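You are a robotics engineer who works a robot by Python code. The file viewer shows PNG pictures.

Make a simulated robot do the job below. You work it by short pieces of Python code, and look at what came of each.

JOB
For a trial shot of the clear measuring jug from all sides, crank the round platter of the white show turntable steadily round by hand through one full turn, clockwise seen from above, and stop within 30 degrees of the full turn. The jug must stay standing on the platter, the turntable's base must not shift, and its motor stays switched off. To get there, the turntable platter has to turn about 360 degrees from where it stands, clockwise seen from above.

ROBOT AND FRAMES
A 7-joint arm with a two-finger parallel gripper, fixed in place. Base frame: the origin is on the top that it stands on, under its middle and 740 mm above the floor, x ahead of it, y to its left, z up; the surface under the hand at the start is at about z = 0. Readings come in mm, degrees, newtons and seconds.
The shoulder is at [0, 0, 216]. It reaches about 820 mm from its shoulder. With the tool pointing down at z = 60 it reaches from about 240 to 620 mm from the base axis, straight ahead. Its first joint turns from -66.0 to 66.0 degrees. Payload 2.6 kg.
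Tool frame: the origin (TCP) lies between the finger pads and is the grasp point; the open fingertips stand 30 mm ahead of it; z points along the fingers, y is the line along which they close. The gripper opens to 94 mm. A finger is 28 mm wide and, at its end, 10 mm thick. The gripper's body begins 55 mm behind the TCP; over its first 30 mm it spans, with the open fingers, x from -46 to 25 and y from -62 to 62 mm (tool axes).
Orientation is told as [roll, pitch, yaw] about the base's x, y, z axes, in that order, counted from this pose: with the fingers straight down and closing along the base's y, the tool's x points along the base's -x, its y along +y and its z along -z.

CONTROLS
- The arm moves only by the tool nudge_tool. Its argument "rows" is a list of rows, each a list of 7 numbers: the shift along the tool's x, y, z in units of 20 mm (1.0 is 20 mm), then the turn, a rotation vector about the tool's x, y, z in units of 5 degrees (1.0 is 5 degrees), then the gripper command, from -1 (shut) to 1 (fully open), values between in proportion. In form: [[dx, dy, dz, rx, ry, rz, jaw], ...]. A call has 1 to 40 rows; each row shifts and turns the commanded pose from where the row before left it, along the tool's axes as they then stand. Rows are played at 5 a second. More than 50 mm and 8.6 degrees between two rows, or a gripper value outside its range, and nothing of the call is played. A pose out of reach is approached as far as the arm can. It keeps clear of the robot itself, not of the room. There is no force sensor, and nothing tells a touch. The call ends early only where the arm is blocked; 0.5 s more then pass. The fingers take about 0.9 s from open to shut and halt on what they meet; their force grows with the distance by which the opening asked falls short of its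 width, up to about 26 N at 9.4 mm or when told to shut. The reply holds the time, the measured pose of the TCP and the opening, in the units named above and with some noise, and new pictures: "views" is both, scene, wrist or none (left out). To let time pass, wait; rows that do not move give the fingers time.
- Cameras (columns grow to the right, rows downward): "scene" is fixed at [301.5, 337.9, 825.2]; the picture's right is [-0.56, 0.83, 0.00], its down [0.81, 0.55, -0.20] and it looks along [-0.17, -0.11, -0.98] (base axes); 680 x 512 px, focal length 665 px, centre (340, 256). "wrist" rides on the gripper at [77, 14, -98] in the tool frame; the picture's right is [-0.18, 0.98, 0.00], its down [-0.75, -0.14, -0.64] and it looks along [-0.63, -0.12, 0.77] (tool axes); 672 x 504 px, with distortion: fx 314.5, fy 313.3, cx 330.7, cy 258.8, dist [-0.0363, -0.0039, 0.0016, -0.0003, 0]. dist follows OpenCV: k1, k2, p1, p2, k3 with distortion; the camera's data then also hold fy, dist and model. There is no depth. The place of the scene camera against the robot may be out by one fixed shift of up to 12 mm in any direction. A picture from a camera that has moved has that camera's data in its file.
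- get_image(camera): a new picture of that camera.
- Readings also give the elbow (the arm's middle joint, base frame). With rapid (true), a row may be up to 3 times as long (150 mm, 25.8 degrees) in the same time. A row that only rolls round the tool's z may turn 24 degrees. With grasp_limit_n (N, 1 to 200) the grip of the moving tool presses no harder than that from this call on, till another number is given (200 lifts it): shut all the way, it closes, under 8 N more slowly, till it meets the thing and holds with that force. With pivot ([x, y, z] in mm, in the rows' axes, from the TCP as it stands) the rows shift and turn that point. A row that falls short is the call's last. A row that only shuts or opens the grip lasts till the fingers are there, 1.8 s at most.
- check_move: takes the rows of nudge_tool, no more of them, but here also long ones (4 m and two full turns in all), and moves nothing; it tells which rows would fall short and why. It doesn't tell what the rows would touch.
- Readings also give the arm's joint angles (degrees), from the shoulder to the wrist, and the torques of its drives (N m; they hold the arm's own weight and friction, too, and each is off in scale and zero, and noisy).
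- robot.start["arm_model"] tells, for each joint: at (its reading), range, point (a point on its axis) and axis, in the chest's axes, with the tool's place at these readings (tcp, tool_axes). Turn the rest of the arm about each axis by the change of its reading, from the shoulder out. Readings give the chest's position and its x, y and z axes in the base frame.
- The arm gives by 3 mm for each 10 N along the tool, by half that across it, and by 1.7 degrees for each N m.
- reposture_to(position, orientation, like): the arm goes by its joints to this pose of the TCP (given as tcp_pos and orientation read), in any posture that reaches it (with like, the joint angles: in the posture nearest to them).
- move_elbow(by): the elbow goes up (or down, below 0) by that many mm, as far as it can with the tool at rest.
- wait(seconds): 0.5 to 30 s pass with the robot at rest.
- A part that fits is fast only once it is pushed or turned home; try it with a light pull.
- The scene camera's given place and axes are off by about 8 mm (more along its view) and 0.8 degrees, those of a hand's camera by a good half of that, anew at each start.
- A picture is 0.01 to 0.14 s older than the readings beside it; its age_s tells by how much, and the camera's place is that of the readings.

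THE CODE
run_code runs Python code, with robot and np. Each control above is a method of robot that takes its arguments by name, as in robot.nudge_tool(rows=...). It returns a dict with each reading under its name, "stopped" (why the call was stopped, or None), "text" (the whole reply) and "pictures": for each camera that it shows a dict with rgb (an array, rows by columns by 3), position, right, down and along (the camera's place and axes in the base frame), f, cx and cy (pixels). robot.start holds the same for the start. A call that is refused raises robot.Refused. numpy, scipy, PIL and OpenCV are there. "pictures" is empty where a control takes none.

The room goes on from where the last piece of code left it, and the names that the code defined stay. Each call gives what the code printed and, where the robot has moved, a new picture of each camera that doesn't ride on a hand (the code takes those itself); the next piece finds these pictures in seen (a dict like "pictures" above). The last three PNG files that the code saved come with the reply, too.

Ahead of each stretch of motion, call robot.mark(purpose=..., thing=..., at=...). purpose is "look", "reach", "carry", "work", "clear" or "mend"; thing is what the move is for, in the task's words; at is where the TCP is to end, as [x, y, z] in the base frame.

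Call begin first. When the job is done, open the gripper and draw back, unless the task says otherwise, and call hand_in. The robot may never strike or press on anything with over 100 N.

Request:
begin()

```text
The code runs in /workdir/runs/start0.
time: 0.0
tcp_pos: [340.1, 246.8, 227.4]
orientation: [0.0, 0.0, -0.1]
grip_width: 93.8
joint angles: [-35.9, 17.3, 0.1, 91.9, -24.3, 84.0, 11.8]
joint torques: [-0.25, -8.45, 0.61, -4.67, 0.06, -0.03, -0.17]
elbow: [95.9, 71.9, 506.2]
chest position: [1.3, 1.0, 216.4]
chest axes: [[1.0, -0.0002, 0.0], [0.0002, 1.0, 0.0], [0.0, 0.0, 1.0]]
at 0 s; pictures: scene
```

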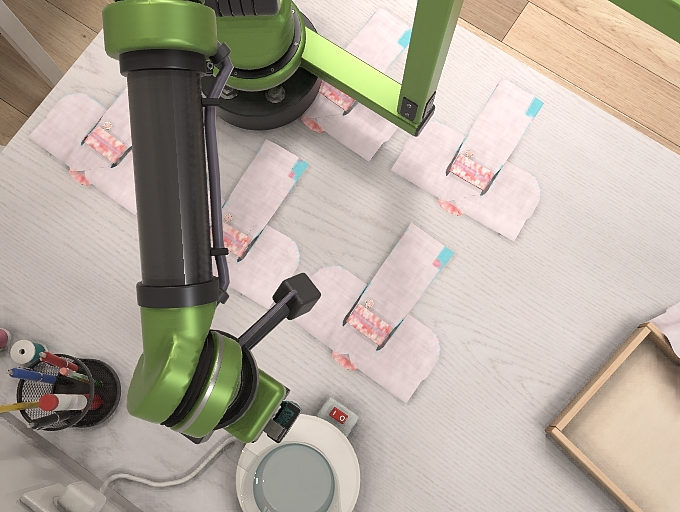

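```python
from PIL import Image
import cv2, json
print({k:v for k,v in robot.start.items() if k not in ('pictures',)})
s=robot.get_image(camera='scene'); w=robot.get_image(camera='wrist')
print(s['text']); print(w['text'])
S=s['pictures']['scene']; W=w['pictures']['wrist']
for P in (S,W): print({k:v for k,v in P.items() if k!='rgb'})
Image.fromarray(W['rgb']).resize((1344,1008),Image.LANCZOS).save('w0.png')
Image.fromarray(S['rgb'][360:512,180:420]).resize((1200,760),Image.LANCZOS).save('s0c.png')
Image.fromarray(S['rgb']).resize((1360,1024),Image.LANCZOS).save('s0.png')
```

```text
{'stopped': None, 'text': 'time: 0.0\ntcp_pos: [340.1, 246.8, 227.4]\norientation: [0.0, 0.0, -0.1]\ngrip_width: 93.8\njoint angles: [-35.9, 17.3, 0.1, 91.9, -24.3, 84.0, 11.8]\njoint torques: [-0.25, -8.45, 0.61, -4.67, 0.06, -0.03, -0.17]\nelbow: [95.9, 71.9, 506.2]\nchest position: [1.3, 1.0, 216.4]\nchest axes: [[1.0, -0.0002, 0.0], [0.0002, 1.0, 0.0], [0.0, 0.0, 1.0]]', 'time': 0.0, 'tcp_pos': [340.1, 246.8, 227.4], 'orientation': [0.0, 0.0, -0.1], 'grip_width': 93.8, 'joint angles': [-35.9, 17.3, 0.1, 91.9, -24.3, 84.0, 11.8], 'joint torques': [-0.25, -8.45, 0.61, -4.67, 0.06, -0.03, -0.17], 'elbow': [95.9, 71.9, 506.2], 'chest position': [1.3, 1.0, 216.4], 'chest axes': [[1.0, -0.0002, 0.0], [0.0002, 1.0, 0.0], [0.0, 0.0, 1.0]], 'arm_model': {'at': [-35.93, 17.27, 0.08, 91.86, -24.28, 84.04, 11.76], 'range': [[-64.0, 64.0], [-84.0, 118.0], [-147.0, 147.0], [2.0, 147.0], [-164.0, 164.0], [-164.0, 164.0], [-172.0, 172.0]], 'point': [[0.0, 0.0, -116.0], [0.0, 0.0, 0.0], [22.4, 16.2, 88.8], [96.0, 69.6, 287.8], [179.2, 130.1, 281.5], [340.3, 247.2, 212.4], [340.3, 247.2, 147.4]], 'axis': [[0.0, 0.0, -1.0], [-0.5867, 0.8098, 0.0], [0.2404, 0.1742, 0.9549], [-0.5879, 0.809, 0.0004], [0.7642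, 0.5555, -0.3278], [-0.1763, 0.8478, -0.5001], [0.0001, 0.0001, -1.0]], 'slides': [False, False, False, False, False, False, False], 'tcp': [340.3, 247.2, 12.4], 'tool_axes': [[-1.0, 0.0002, -0.0001], [0.0002, 1.0, 0.0001], [0.0001, 0.0001, -1.0]]}}
taken
taken
{'position': array([301.5, 337.9, 825.2]), 'right': array([-0.557 ,  0.8305,  0.    ]), 'down': array([ 0.8137,  0.5457, -0.2003]), 'along': array([-0.1664, -0.1116, -0.9797]), 'f': 665.4, 'cx': 340.0, 'cy': 256.0, 'age_s': 0.042}
{'position': array([263.7, 262.2, 326.9]), 'right': array([ 1.844e-01,  9.828e-01, -4.000e-04]), 'down': array([ 0.7537, -0.141 ,  0.642 ]), 'along': array([ 0.6309, -0.1186, -0.7667]), 'f': 314.5, 'cx': 330.7, 'cy': 258.8, 'fy': 313.3, 'dist': array([-0.0363, -0.0039,  0.0016, -0.0003,  0.    ]), 'model': 'radial', 'age_s': 0.03}
at 0 s; pictures: w0.png, s0c.png, s0.png
```

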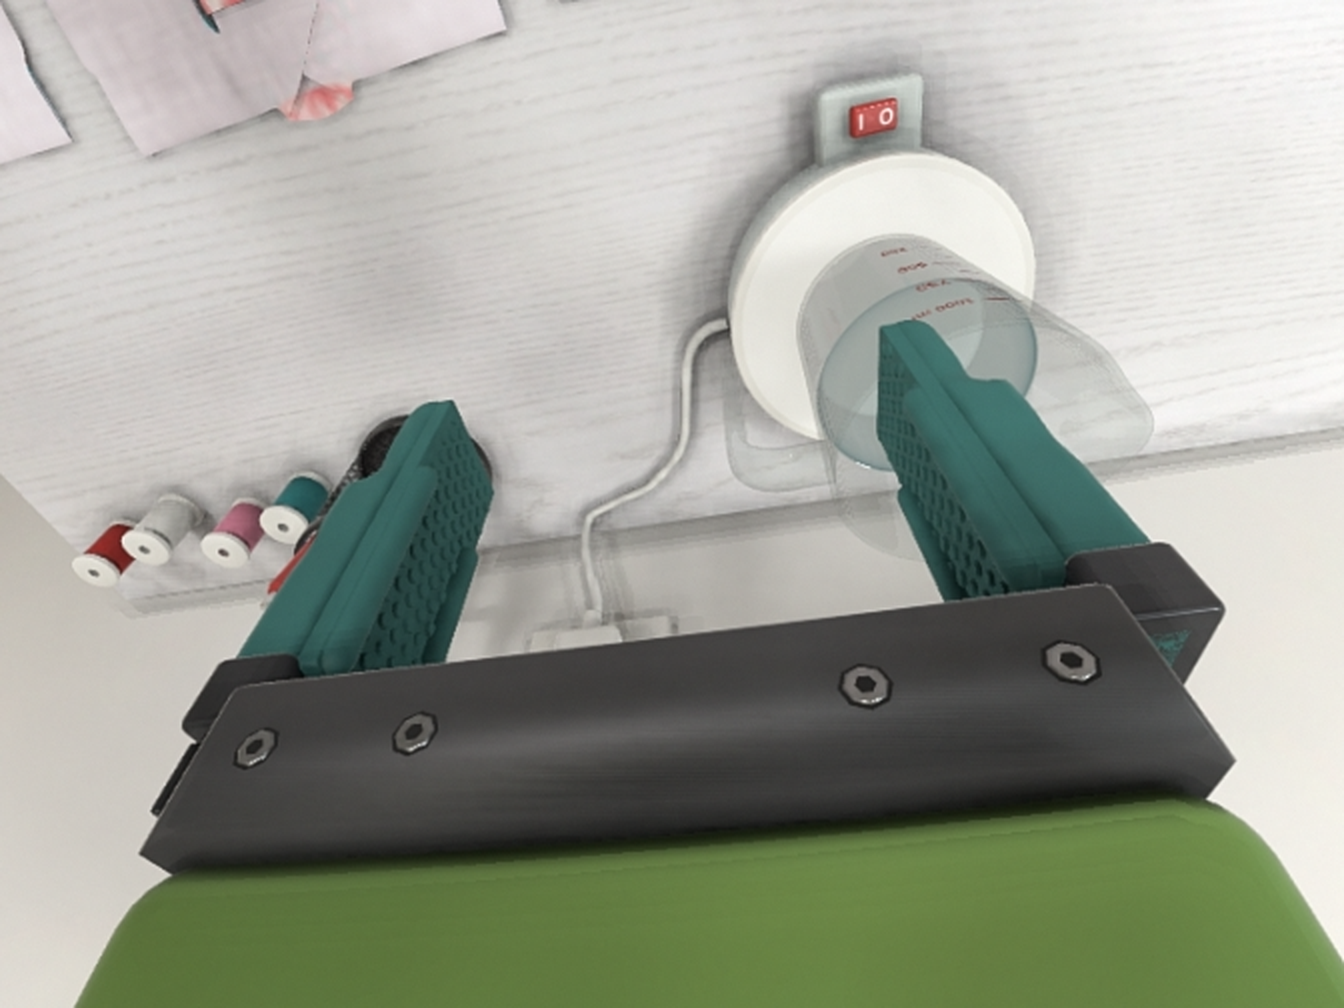

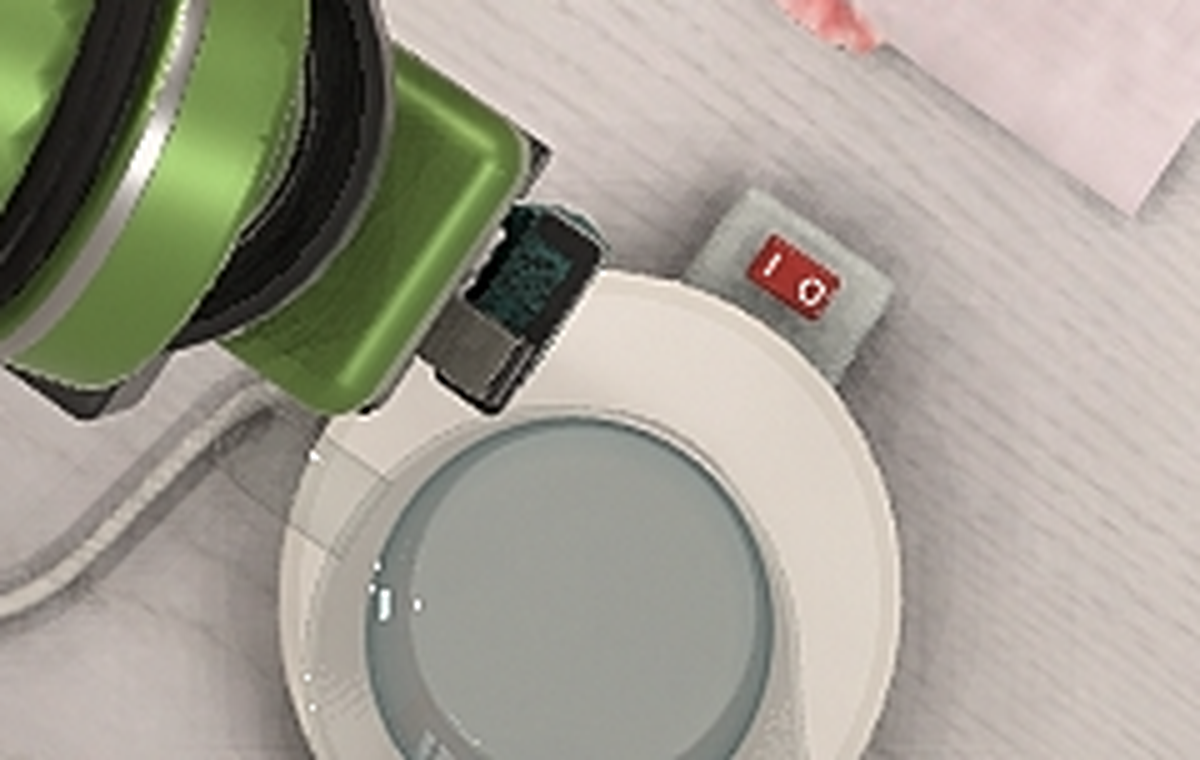

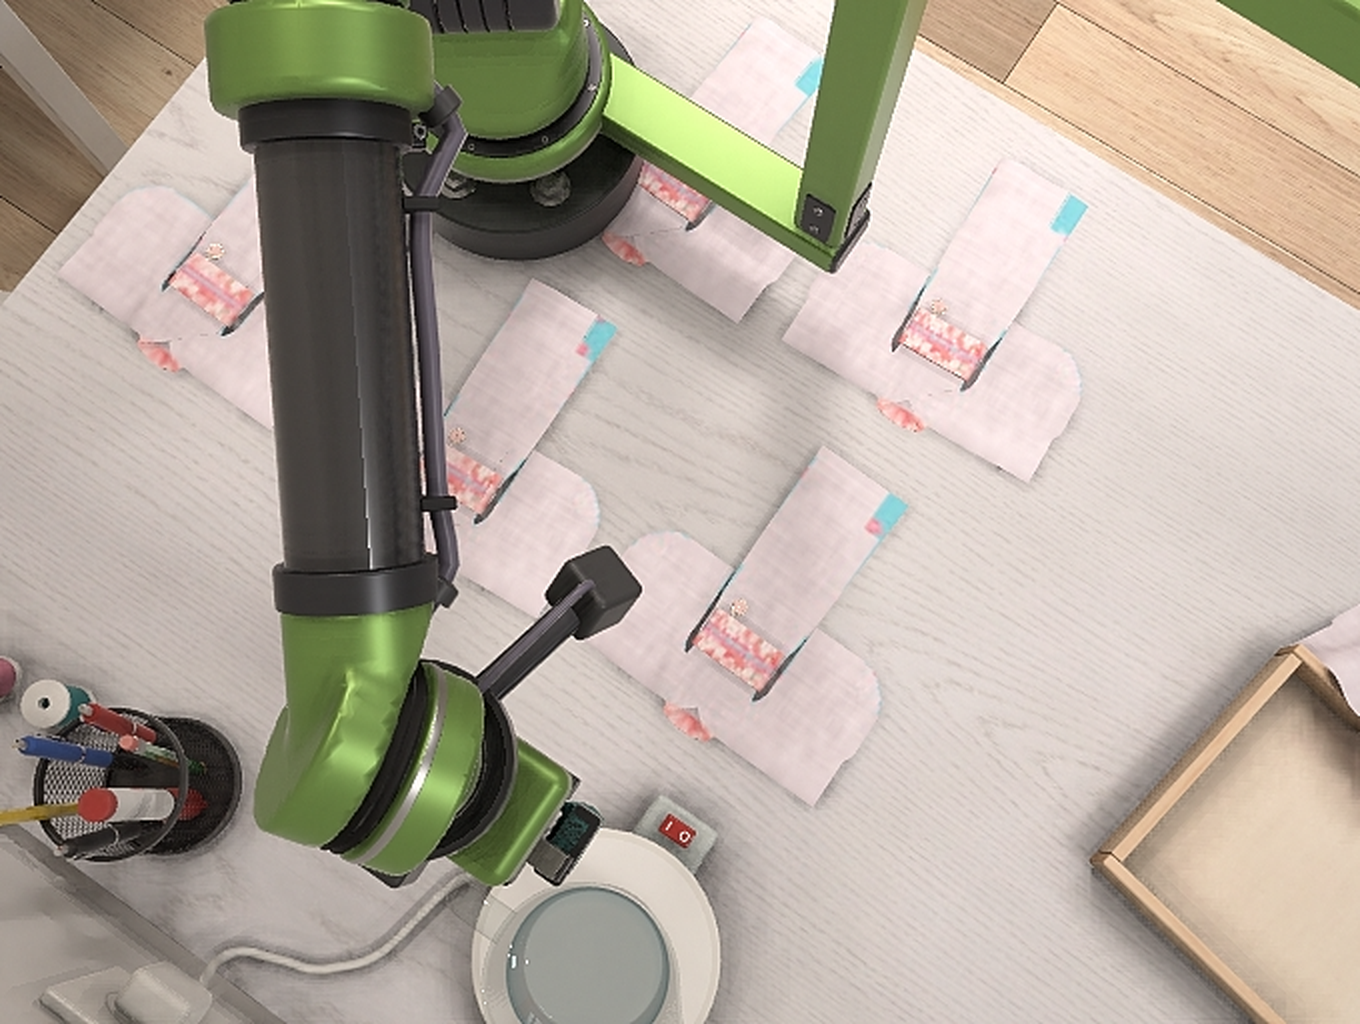

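```python
def crop(P,x0,y0,x1,y1,k,name,enh=None,grid=10):
    from PIL import ImageDraw
    a=P['rgb'][y0:y1,x0:x1].astype(float)
    if enh: a=np.clip((a-enh[0])/(enh[1]-enh[0])*255,0,255)
    im=Image.fromarray(a.astype(np.uint8)).resize(((x1-x0)*k,(y1-y0)*k),Image.BICUBIC)
    d=ImageDraw.Draw(im)
    for x in range((x0//grid+1)*grid,x1,grid):
        X=(x-x0+.5)*k; d.line([X,0,X,6],fill=(255,0,0)); 
        if x%(2*grid)==0: d.text((X-8,8),str(x),fill=(255,0,0))
    for y in range((y0//grid+1)*grid,y1,grid):
        Y=(y-y0+.5)*k; d.line([0,Y,6,Y],fill=(255,0,0)); 
        if y%(2*grid)==0: d.text((8,Y-5),str(y),fill=(255,0,0))
    im.save(name); return im
def avg(cam,n=8):
    L=[robot.get_image(camera=cam)['pictures'][cam] for _ in range(n)]
    P=dict(L[0]); P['rgb']=np.mean([l['rgb'].astype(float) for l in L],0)
    for k in ('position','right','down','along'): P[k]=np.mean([l[k] for l in L],0)
    return P
S0=avg('scene'); W0=avg('wrist')
crop(W0,340,20,600,300,5,'w0c.png',(110,250))
crop(S0,200,385,380,512,7,'s0c.png',(90,230))
def ray(P,u,v):
    if 'dist' in P:
        K=np.array([[P['f'],0,P['cx']],[0,P['fy'],P['cy']],[0,0,1.]])
        x,y=cv2.undistortPoints(np.array([[[u,v]]],float),K,np.array(P['dist'],float))[0,0]
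    else: x,y=(u-P['cx'])/P['f'],(v-P['cy'])/P['f']
    d=P['along']+x*P['right']+y*P['down']; return d/np.linalg.norm(d)
def hit(P,u,v,z):
    d=ray(P,u,v); return P['position']+d*(z-P['position'][2])/d[2]
def proj(P,X):
    X=np.atleast_2d(X)-P['position']; z=X@P['along']; x=X@P['right']/z; y=X@P['down']/z
    if 'dist' in P:
        k1,k2,p1,p2,k3=P['dist']; r2=x*x+y*y; f=1+k1*r2+k2*r2**2+k3*r2**3
        x,y=x*f+2*p1*x*y+p2*(r2+2*x*x), y*f+p1*(r2+2*y*y)+2*p2*x*y
        return np.c_[P['f']*x+P['cx'],P['fy']*y+P['cy']]
    return np.c_[P['f']*x+P['cx'],P['f']*y+P['cy']]
def tri(obs):
    A=np.zeros((3,3));b=np.zeros(3)
    for P,u,v in obs:
        d=ray(P,u,v);M=np.eye(3)-np.outer(d,d);A+=M;b+=M@P['position']
    X=np.linalg.solve(A,b); return X,[np.round(proj(P,X)[0]-[u,v],1) for P,u,v in obs]
print(tri([(S0,338.5,415.5),(W0,437,58)]))
print(hit(S0,338.5,415.5,20),hit(W0,437,58,20))
for uv in [(250,280),(350,262),(500,238),(660,220)]: print(hit(W0,*uv,0))
```

```text
(array([324.15440417, 353.29637014, -21.68410023]), [array([ 1.6, -0.9]), array([-1.2,  2.5])])
[324.92936459 351.48181099  20.        ] [315.17027413 343.37298379  20.        ]
[550.5378613   90.02349429   0.        ]
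[543.18531095 236.51920697   0.        ]
[538.15876741 434.22012713   0.        ]
[545.44105202 640.36519018   0.        ]
at 0 s; pictures: w0c.png, s0c.png
```

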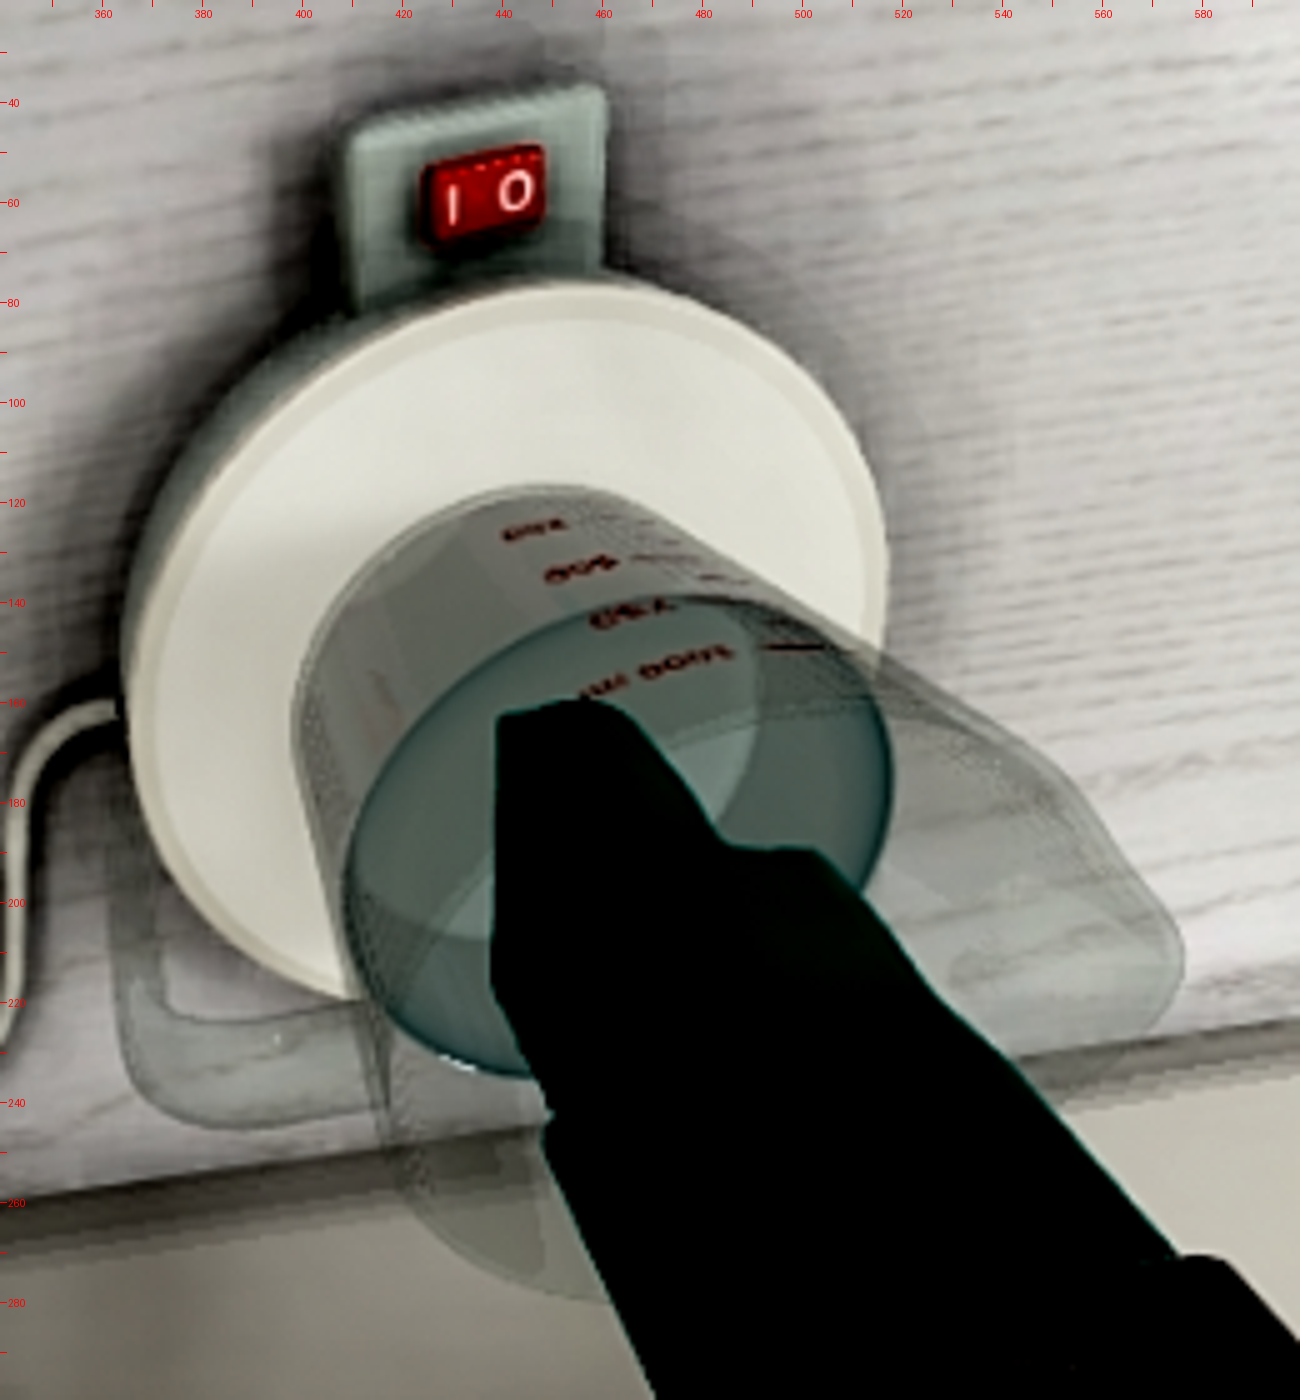

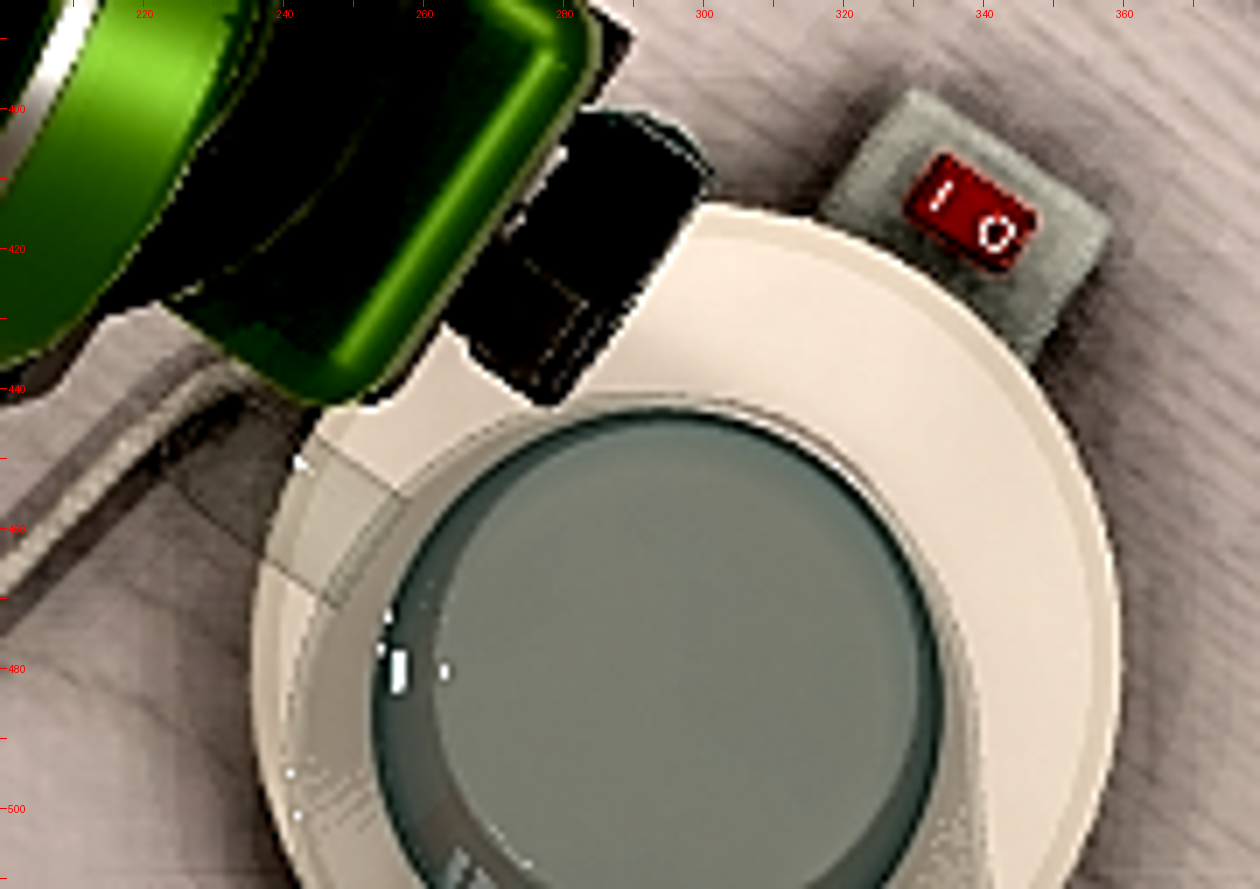

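```python
crop(W0,100,180,280,360,7,'a.png',(0,200))
crop(W0,420,140,620,320,7,'b.png',(0,200))
crop(S0,130,250,330,460,6,'c.png',(0,230))
from scipy.spatial.transform import Rotation as Rot
R0=np.diag([-1.,1,-1])
def Rof(o): return Rot.from_euler('xyz',o,degrees=True).as_matrix()@R0
st=robot.start
Rt=Rof(st['orientation']); pt=np.array(st['tcp_pos'])
WT=dict(W0); WT['position']=Rt.T@(W0['position']-pt)
for k in ('right','down','along'): WT[k]=Rt.T@W0[k]
print({k:WT[k] for k in ('position','right','down','along')})
def hity(P,u,v,y):
    d=ray(P,u,v); return P['position']+d*(y-P['position'][1])/d[1]
for y in (47,57,-47,-57):
  for x in (14,-14): print(x,y,proj(WT,[x,y,30]))
```

```text
{'position': array([ 76.42676169,  15.26663346, -99.5       ]), 'right': array([-1.82684410e-01,  9.83120342e-01,  4.00000000e-04]), 'down': array([-0.75394494, -0.13968433, -0.642     ]), 'along': array([-0.63110604, -0.11749869,  0.7667    ])}
14 47 [[429.26784789 165.63272274]]
-14 47 [[428.64941618 219.23587241]]
14 57 [[452.74835173 161.84036356]]
-14 57 [[449.49246765 216.16007034]]
14 -47 [[224.14053649 200.48398052]]
-14 -47 [[245.14282896 246.8793637 ]]
14 -57 [[204.30496549 204.01492384]]
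-14 -57 [[227.1696346  249.64038587]]
at 0 s; pictures: a.png, b.png, c.png
```

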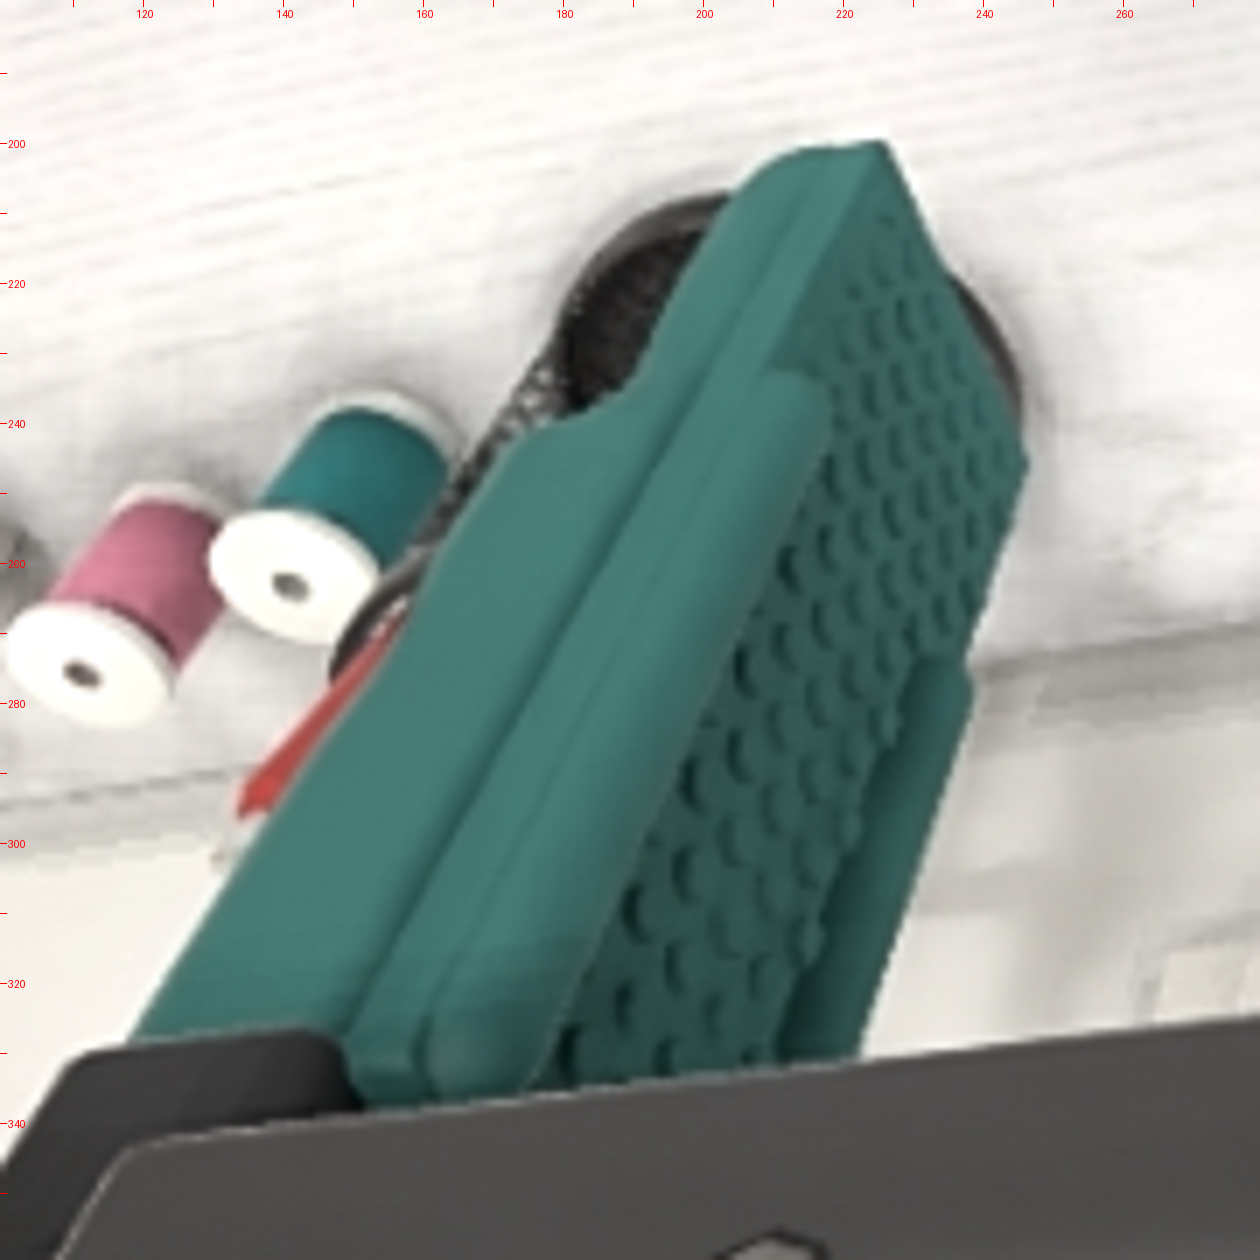

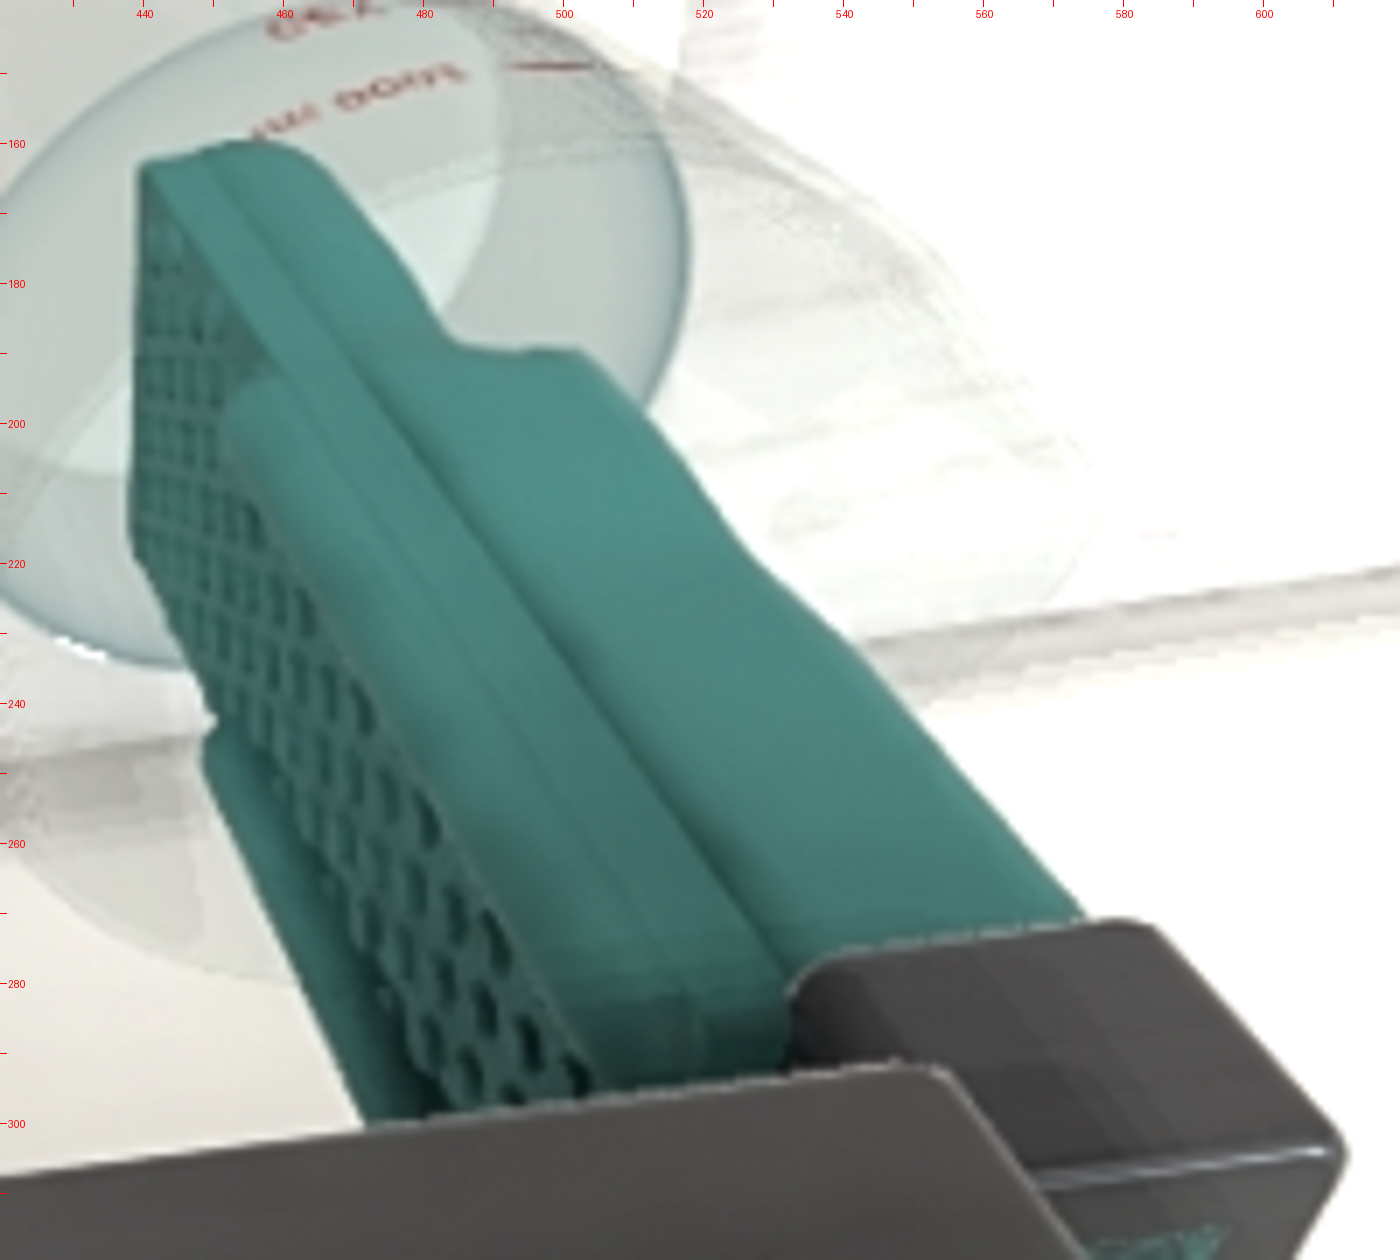

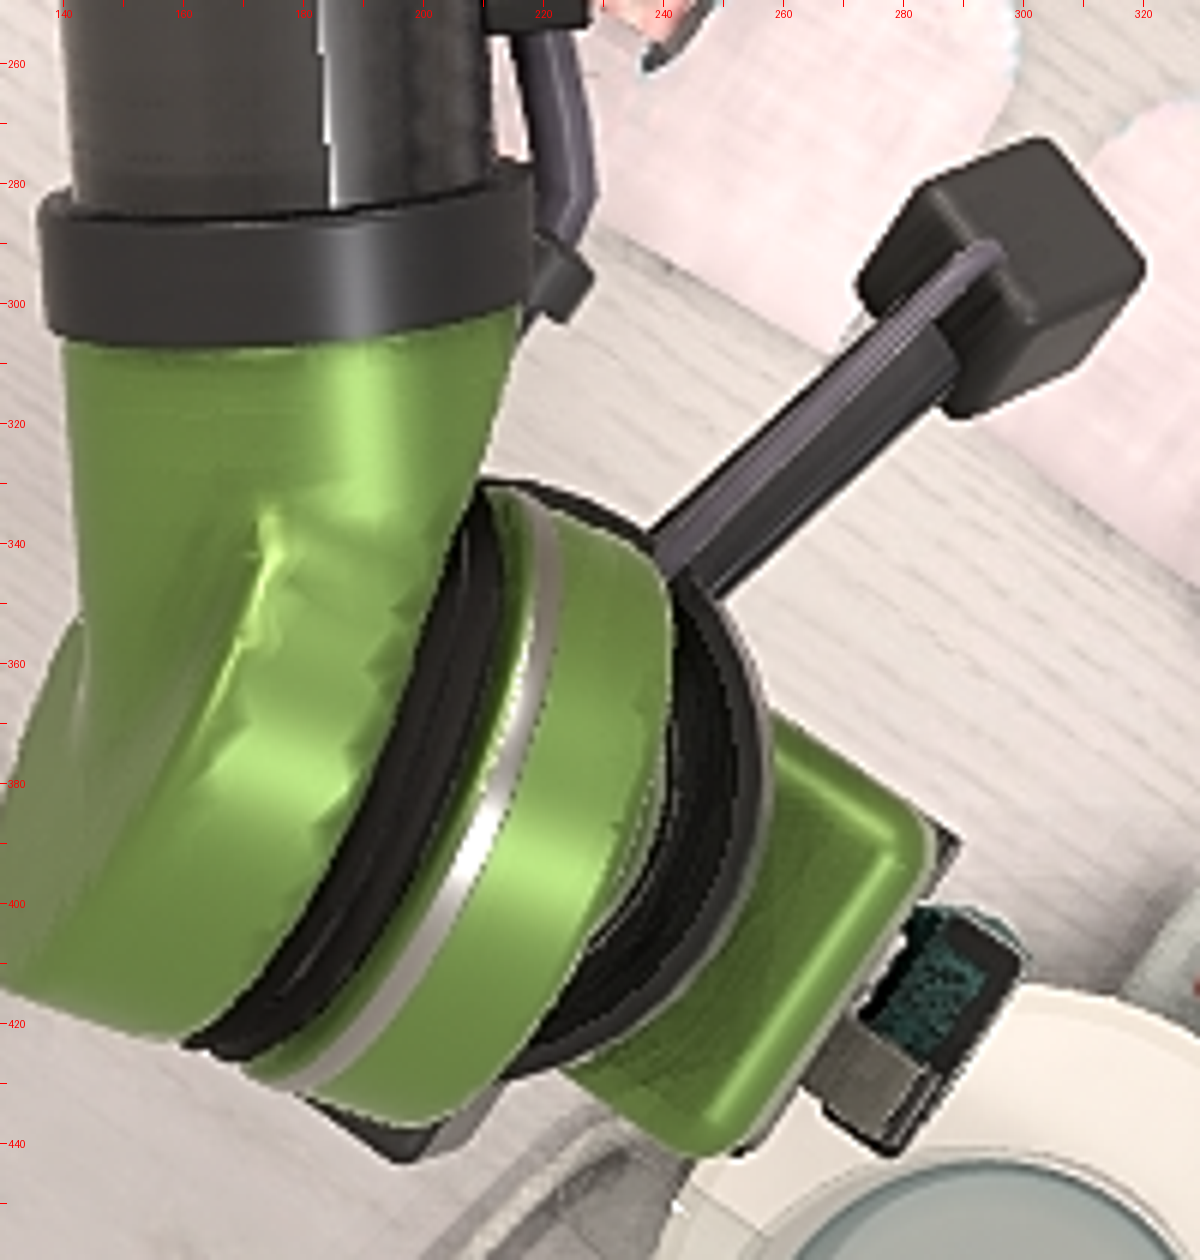

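```python
from scipy.optimize import least_squares
from scipy.ndimage import map_coordinates, gaussian_filter
# wrist cam correction from the fingertip corners
tips=[((14,-1),(225.7,199.8)),((-14,-1),(246,246)),((14,1),(439.3,163)),((-14,1),(438,218.5))]
def corr(P,dp,dr):
    Q=dict(P);R=Rot.from_rotvec(np.radians(dr)).as_matrix();Q['position']=P['position']+dp
    for k in('right','down','along'):Q[k]=R@P[k]
    return Q
def f(x):
    Q=corr(WT,x[:3],x[3:6])
    return np.r_[np.concatenate([(proj(Q,[a,s*x[6],30])[0]-uv)/0.5 for (a,s),uv in tips]),x[:3]/3,x[3:6]/0.4,(x[6]-48)/2]
r=least_squares(f,np.r_[np.zeros(6),48]);print(r.x.round(2),r.fun.round(1))
WTc=corr(WT,r.x[:3],r.x[3:6])
def hitx(P,u,v,x):
    d=ray(P,u,v); return P['position']+d*(x-P['position'][0])/d[0]
for uv in [(439.3,163),(449,160.5),(458,159.5),(466,164),(484,188),(502,189.5),(527,219),(574,270),(585,272),(611,303)]: print(uv,hitx(WTc,*uv,14).round(1))
def cv(x0,y0,k,pts): return np.array([(x0+a/k-.5,y0+b/k-.5) for a,b in pts])
Sr=cv(200,385,7,[(720,203),(820,218),(920,265),(1030,360),(1095,490),(1121,660),(1100,800),(1060,880),(297,880),(262,770),(252,660),(272,520),(320,415)])
Wr=cv(340,20,5,[(128,720),(140,610),(190,490),(270,390),(400,315),(560,283),(700,312),(820,400),(880,510),(888,600),(150,835),(230,945),(330,995)])
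Wb=cv(340,20,5,[(292,720),(320,620),(400,535),(480,495),(550,484),(620,497)])
Ww=cv(340,20,5,[(343,890),(380,770),(480,670),(600,610),(700,594),(800,612),(870,680),(892,770),(865,885),(370,995),(450,1062)])
Sw=cv(200,385,7,[(372,710),(400,570),(480,470),(580,420),(660,409),(780,435),(880,520),(935,630),(943,720),(920,830),(430,880)])
def circ(P,uv,z):
    X=np.array([hit(P,u,v,z) for u,v in uv])[:,:2]
    r=least_squares(lambda p:np.hypot(*(X-p[:2]).T)-p[2],np.r_[X.mean(0),60]);return r.x.round(1),r.fun.std().round(2)
def world(Q,pt,Rt):
    P=dict(Q);P['position']=pt+Rt@Q['position']
    for k in('right','down','along'):P[k]=Rt@Q[k]
    return P
W0c=world(WTc,pt,Rt)
for z in (0,20,30,40,50): print(z,circ(S0,Sr,z),circ(W0c,Wr,z),circ(W0c,Wb,z))
for z in (60,80,100,120): print(z,circ(S0,Sw,z),circ(W0c,Ww,z))
# table plane from both
def top(P,z,x0=100,x1=600,y0=-50,y1=600,k=1.5):
    xs=np.arange(x0,x1,1/k);ys=np.arange(y0,y1,1/k);Y,X=np.meshgrid(ys,xs)
    uv=proj(P,np.c_[X.ravel(),Y.ravel(),np.full(X.size,z)]).astype(np.float32)
    return cv2.remap(P['rgb'].astype(np.uint8),uv[:,0].reshape(X.shape),uv[:,1].reshape(X.shape),cv2.INTER_CUBIC)
Image.fromarray(np.vstack([top(S0,0),top(W0c,0)])).save('top.png')
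```

```text
[-9.900e-01 -1.970e+00  7.900e-01  2.500e-01  1.200e-01  3.000e-02
  4.849e+01] [-0.7 -0.6  0.7  0.7  0.4  0.9 -0.5 -1.1 -0.3 -0.7  0.3  0.6  0.3  0.1
  0.2]
(439.3, 163) [14.  48.5 30.5]
(449, 160.5) [14.  52.9 31.4]
(458, 159.5) [14.  56.6 31. ]
(466, 164) [14.  58.2 25.6]
(484, 188) [14.  57.7  4.3]
(502, 189.5) [14.  62.9  1.5]
(527, 219) [ 14.   62.7 -17.7]
(574, 270) [ 14.   63.4 -41.3]
(585, 272) [ 14.   65.4 -42.5]
(611, 303) [ 14.   65.2 -52.7]
0 (array([411.4, 351. ,  73.9]), np.float64(0.47)) (array([414.5, 348. ,  79.9]), np.float64(1.02)) (array([416.9, 349.8,  45.5]), np.float64(0.16))
20 (array([408.7, 350.7,  72.1]), np.float64(0.45)) (array([405.3, 342.6,  75. ]), np.float64(0.96)) (array([407.6, 344.3,  42.7]), np.float64(0.15))
30 (array([407.4, 350.6,  71.3]), np.float64(0.45)) (array([400.7, 339.9,  72.6]), np.float64(0.92)) (array([402.9, 341.6,  41.3]), np.float64(0.14))
40 (array([406.1, 350.4,  70.4]), np.float64(0.44)) (array([396.2, 337.2,  70.1]), np.float64(0.89)) (array([398.2, 338.8,  39.9]), np.float64(0.14))
50 (array([404.7, 350.2,  69.5]), np.float64(0.44)) (array([391.6, 334.5,  67.7]), np.float64(0.86)) (array([393.6, 336.1,  38.5]), np.float64(0.13))
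60 (array([412.7, 351. ,  44.7]), np.float64(0.46)) (array([424.5, 354.8,  50.6]), np.float64(0.62))
80 (array([409.8, 350.7,  43.5]), np.float64(0.45)) (array([412.5, 347.7,  46.8]), np.float64(0.57))
100 (array([406.9, 350.3,  42.4]), np.float64(0.43)) (array([400.5, 340.6,  43. ]), np.float64(0.53))
120 (array([404. , 350. ,  41.2]), np.float64(0.42)) (array([388.5, 333.5,  39.2]), np.float64(0.48))
at 0 s; pictures: top.png
```

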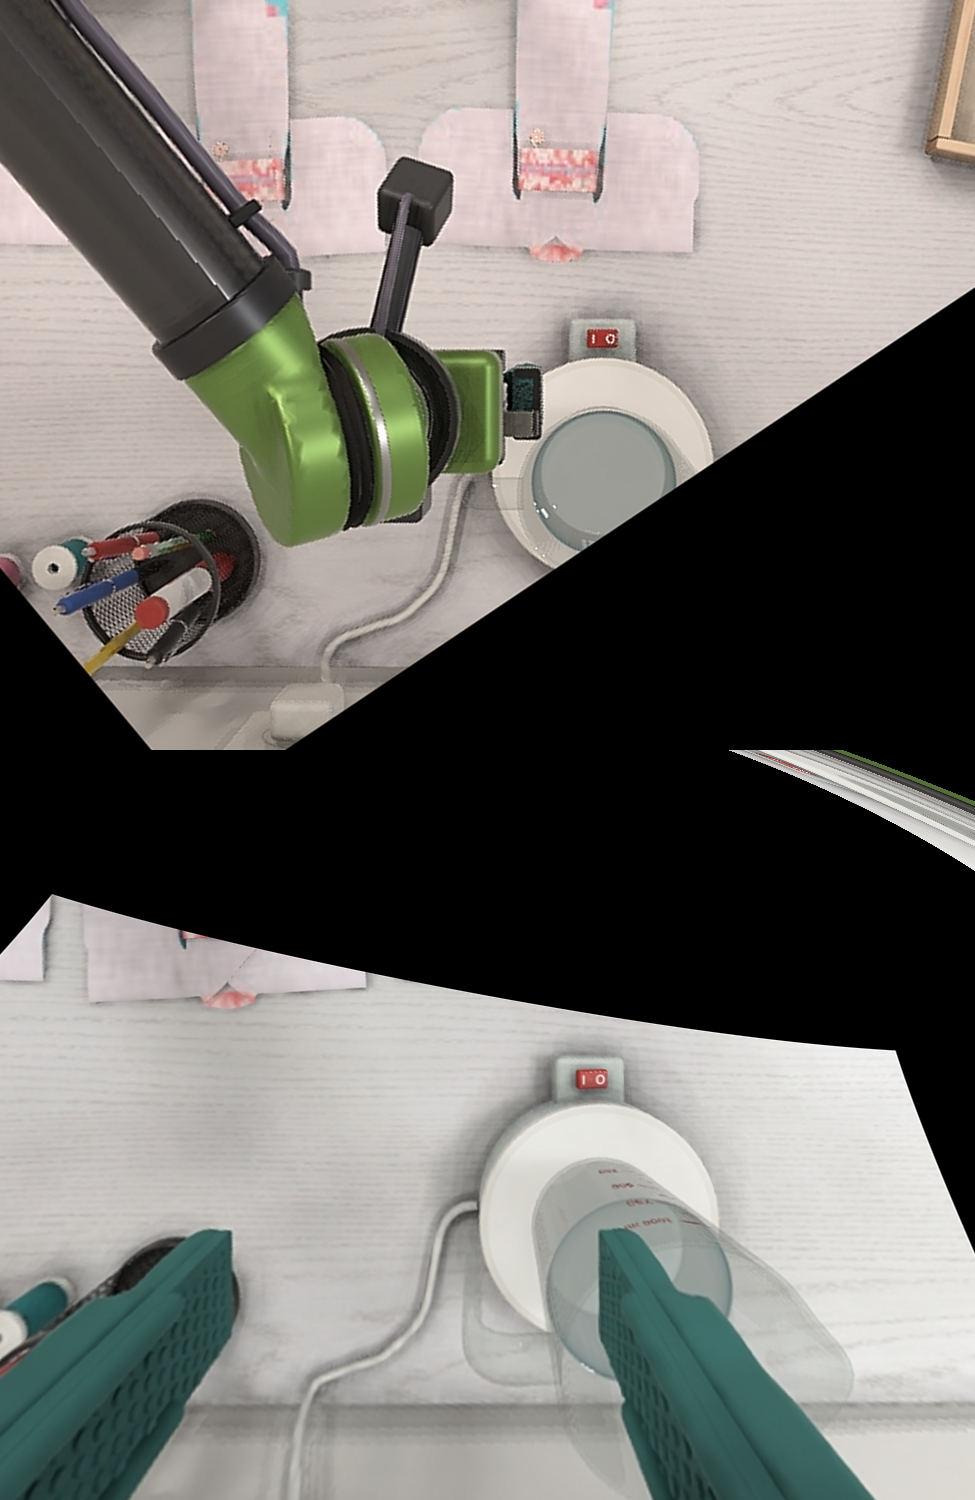

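```python
Wt=cv(340,20,5,[(850,705),(760,720),(660,755),(470,850),(410,940),(385,1060),(400,1170),(470,1255),(590,1300)])
for z in (140,150,160,170,180): print(z,circ(W0c,Wt,z),'handle W',hit(W0c,372,240,z).round(),hit(W0c,415,241,z).round(),'spout',hit(W0c,575,212,z).round(),'S handle',hit(S0,222,451,z).round(),hit(S0,247,470,z).round(),hit(S0,257,455,z).round())
C=np.array([398.,339.]);ZP=36.;RC=62.;TILT=10.
TIP=np.array([0,48.5,30.5])
def pose(phi,r=None,h=0,tilt=None):
    r=RC if r is None else r; tilt=TILT if tilt is None else tilt
    a=np.radians(phi);t=np.radians(tilt);er=np.array([np.cos(a),np.sin(a),0]);ez=np.array([0,0,1.])
    z=-np.sin(t)*er-np.cos(t)*ez; y=-np.cos(t)*er+np.sin(t)*ez; x=np.cross(y,z)
    R=np.c_[x,y,z]; return np.r_[C,ZP+h]+r*er-R@TIP,R
def rows_of(cur,poses,jaw=1.):
    p,R=cur;out=[]
    for q,Q in poses:
        out.append([*(R.T@(q-p)/20),*(Rot.from_matrix(R.T@Q).as_rotvec(degrees=True)/5),jaw]);p,R=q,Q
    return [[float(v) for v in r] for r in out]
CUR=(pt.copy(),Rt.copy())
print(pose(220))
for seq in ([pose(220,h=20)]+[pose(a) for a in range(220,95,-10)], [pose(220,h=20)]+[pose(a,r=100,h=10) for a in range(220,300,10)]):
    print(robot.check_move(rows=rows_of(CUR,seq))['text'])
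AM=st['arm_model']
def fk(q):
    R=np.eye(3);t=np.zeros(3)
    for i in range(7):
        Ri=Rot.from_rotvec(np.array(AM['axis'][i])*np.radians(q[i]-AM['at'][i])).as_matrix();p=np.array(AM['point'][i])
        t=t+R@(p-Ri@p);R=R@Ri
    return R@np.array(AM['tcp'])+t+np.array([0,0,216.]),R@np.array(AM['tool_axes']).T
def ik(P,q0):
    def f(q):
        p,R=fk(q);return np.r_[p-P[0],Rot.from_matrix(R.T@P[1]).as_rotvec()*300,(q[2]-0)*0.05]
    return least_squares(f,q0).x
q=np.array(AM['at'])
for a in (280,260,240,220,200,180,160,140,130,120,110,100):
    q=ik(pose(a),q);print(a,q.round(),(pose(a)[0]-200*pose(a)[1][:,2]).round())
```

```text
140 (array([408.9, 344.8,  50.5]), np.float64(1.3)) handle W [405. 264. 140.] [412. 295. 140.] spout [406. 406. 140.] S handle [414. 273. 140.] [415. 304. 140.] [398. 304. 140.]
150 (array([401.2, 340.3,  47.8]), np.float64(1.23)) handle W [397. 264. 150.] [404. 293. 150.] spout [398. 399. 150.] S handle [413. 274. 150.] [413. 304. 150.] [397. 304. 150.]
160 (array([393.4, 335.7,  45. ]), np.float64(1.16)) handle W [390. 263. 160.] [396. 291. 160.] spout [391. 391. 160.] S handle [411. 275. 160.] [412. 305. 160.] [395. 305. 160.]
170 (array([385.7, 331.2,  42.3]), np.float64(1.09)) handle W [382. 263. 170.] [388. 289. 170.] spout [383. 383. 170.] S handle [409. 275. 170.] [410. 305. 170.] [394. 305. 170.]
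180 (array([377.9, 326.6,  39.6]), np.float64(1.02)) handle W [375. 263. 180.] [380. 287. 180.] spout [375. 375. 180.] S handle [408. 276. 180.] [408. 306. 180.] [392. 306. 180.]
(array([309.85935119, 265.04121409,  57.61469985]), array([[-6.42787610e-01,  7.54406507e-01,  1.33022222e-01],
       [ 7.66044443e-01,  6.33022222e-01,  1.11618897e-01],
       [-1.38777878e-17,  1.73648178e-01, -9.84807753e-01]]))
would fall short: row 12, 13, 14 (row 12: joint 1, 7 at its end (1 is at the shoulder); short by 18.0 mm and 10.0 degrees; another posture of the arm reaches the last pose)
every row is in reach
280 [-24.  39.  -0.  93.  -1.  54.  -9.] [424. 191. 255.]
260 [-27.  32.  -0. 105.   2.  43.  16.] [372. 191. 255.]
240 [-33.  28.  -0. 113.  -0.  35.  46.] [323. 209. 255.]
220 [-41.  26.   0. 116.  -8.  32.  83.] [283. 243. 255.]
200 [-48.  28.  -0. 113. -18.  36. 117.] [257. 288. 255.]
180 [-54.  32.  -0. 105. -25.  44. 143.] [248. 339. 255.]
160 [-57.  39.  -0.  92. -28.  55. 161.] [257. 390. 255.]
140 [-57.  47.  -0.  77. -30.  68. 175.] [283. 435. 255.]
130 [-56.  52.  -0.  68. -32.  75. 180.] [302. 454. 255.]
120 [-55.  57.  -0.  57. -33.  83. 185.] [323. 469. 255.]
110 [-54.  63.   0.  46. -36.  92. 189.] [347. 480. 255.]
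100 [-53.  72.   0.  30. -40. 103. 191.] [372. 487. 255.]
at 0 s; pictures: scene
```

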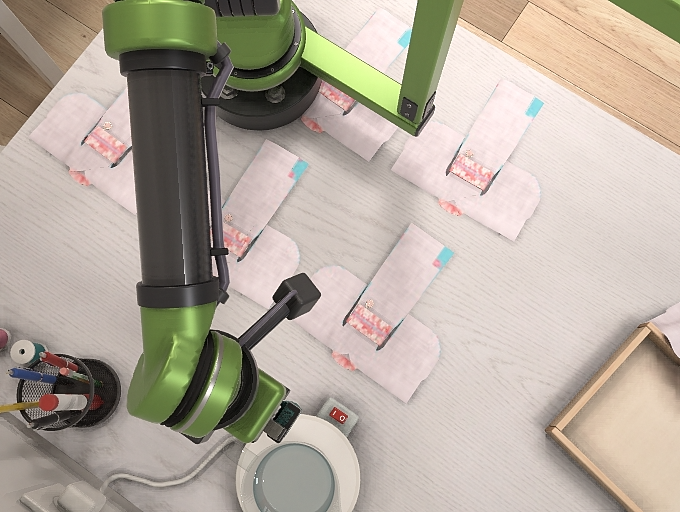

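```python
print('post',[hit(S0,418,118,z).round() for z in (60,100,140)],[hit(S0,438,0,z).round() for z in (300,400,500)])
from scipy.spatial.transform import Slerp
def interp(A,B,s):
    sl=Slerp([0,1],Rot.from_matrix([A[1],B[1]]));return (A[0]+(B[0]-A[0])*s,sl(s).as_matrix())
def ease(n): 
    t=np.arange(1,n+1)/n; return (1-np.cos(np.pi*t))/2
LOG=[]
def meas(r): return np.array(r['tcp_pos']),Rof(r['orientation'])
def go(seq,views='none',**kw):
    global CUR
    r=robot.nudge_tool(rows=rows_of(CUR,seq),views=views,**kw);CUR=seq[-1];LOG.append((CUR,r))
    p,R=meas(r)
    print('t',r['time'],'stop',r['stopped'],'err',(p-CUR[0]).round(1),'rot',Rot.from_matrix(R@CUR[1].T).as_rotvec(degrees=True).round(2),'tip',(p+R@TIP).round(1),'w',r['grip_width'],'\n q',r['joint angles'],'\n tq',r['joint torques'])
    return r
PH0=222
B=pose(PH0,r=70,h=70)
seq=[interp(CUR,B,s) for s in ease(12)]
print([ (round(np.hypot(*((p+R@TIP)[:2]-C))),round((p+R@TIP)[2])) for p,R in seq])
robot.mark(purpose='reach',thing='turntable platter',at=[float(v) for v in pose(PH0)[0]])
r=go(seq)
W1=avg('wrist');S1=avg('scene')
Image.fromarray(W1['rgb'].astype(np.uint8)).resize((1344,1008),Image.LANCZOS).save('w1.png')
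```

```text
post [array([-25., 234.,  60.]), array([ -8., 239., 100.]), array([  9., 245., 140.])] [array([-25., 222., 300.]), array([ 37., 244., 400.]), array([ 99., 266., 500.])]
[(72, 195), (71, 191), (70, 183), (69, 174), (68, 163), (67, 151), (67, 140), (68, 129), (68, 119), (69, 112), (70, 108), (70, 106)]
t 2.8 stop None err [1.3 1.7 2.4] rot [-0.07  0.07  0.2 ] tip [347.1 294.  108.3] w 93.8 
 q [-44.5, 16.2, -5.2, 114.3, -9.1, 46.1, 73.3] 
 tq [-0.41, -7.81, 0.2, -3.94, -0.01, -0.24, -0.13]
at 3 s; pictures: scene, w1.png
```

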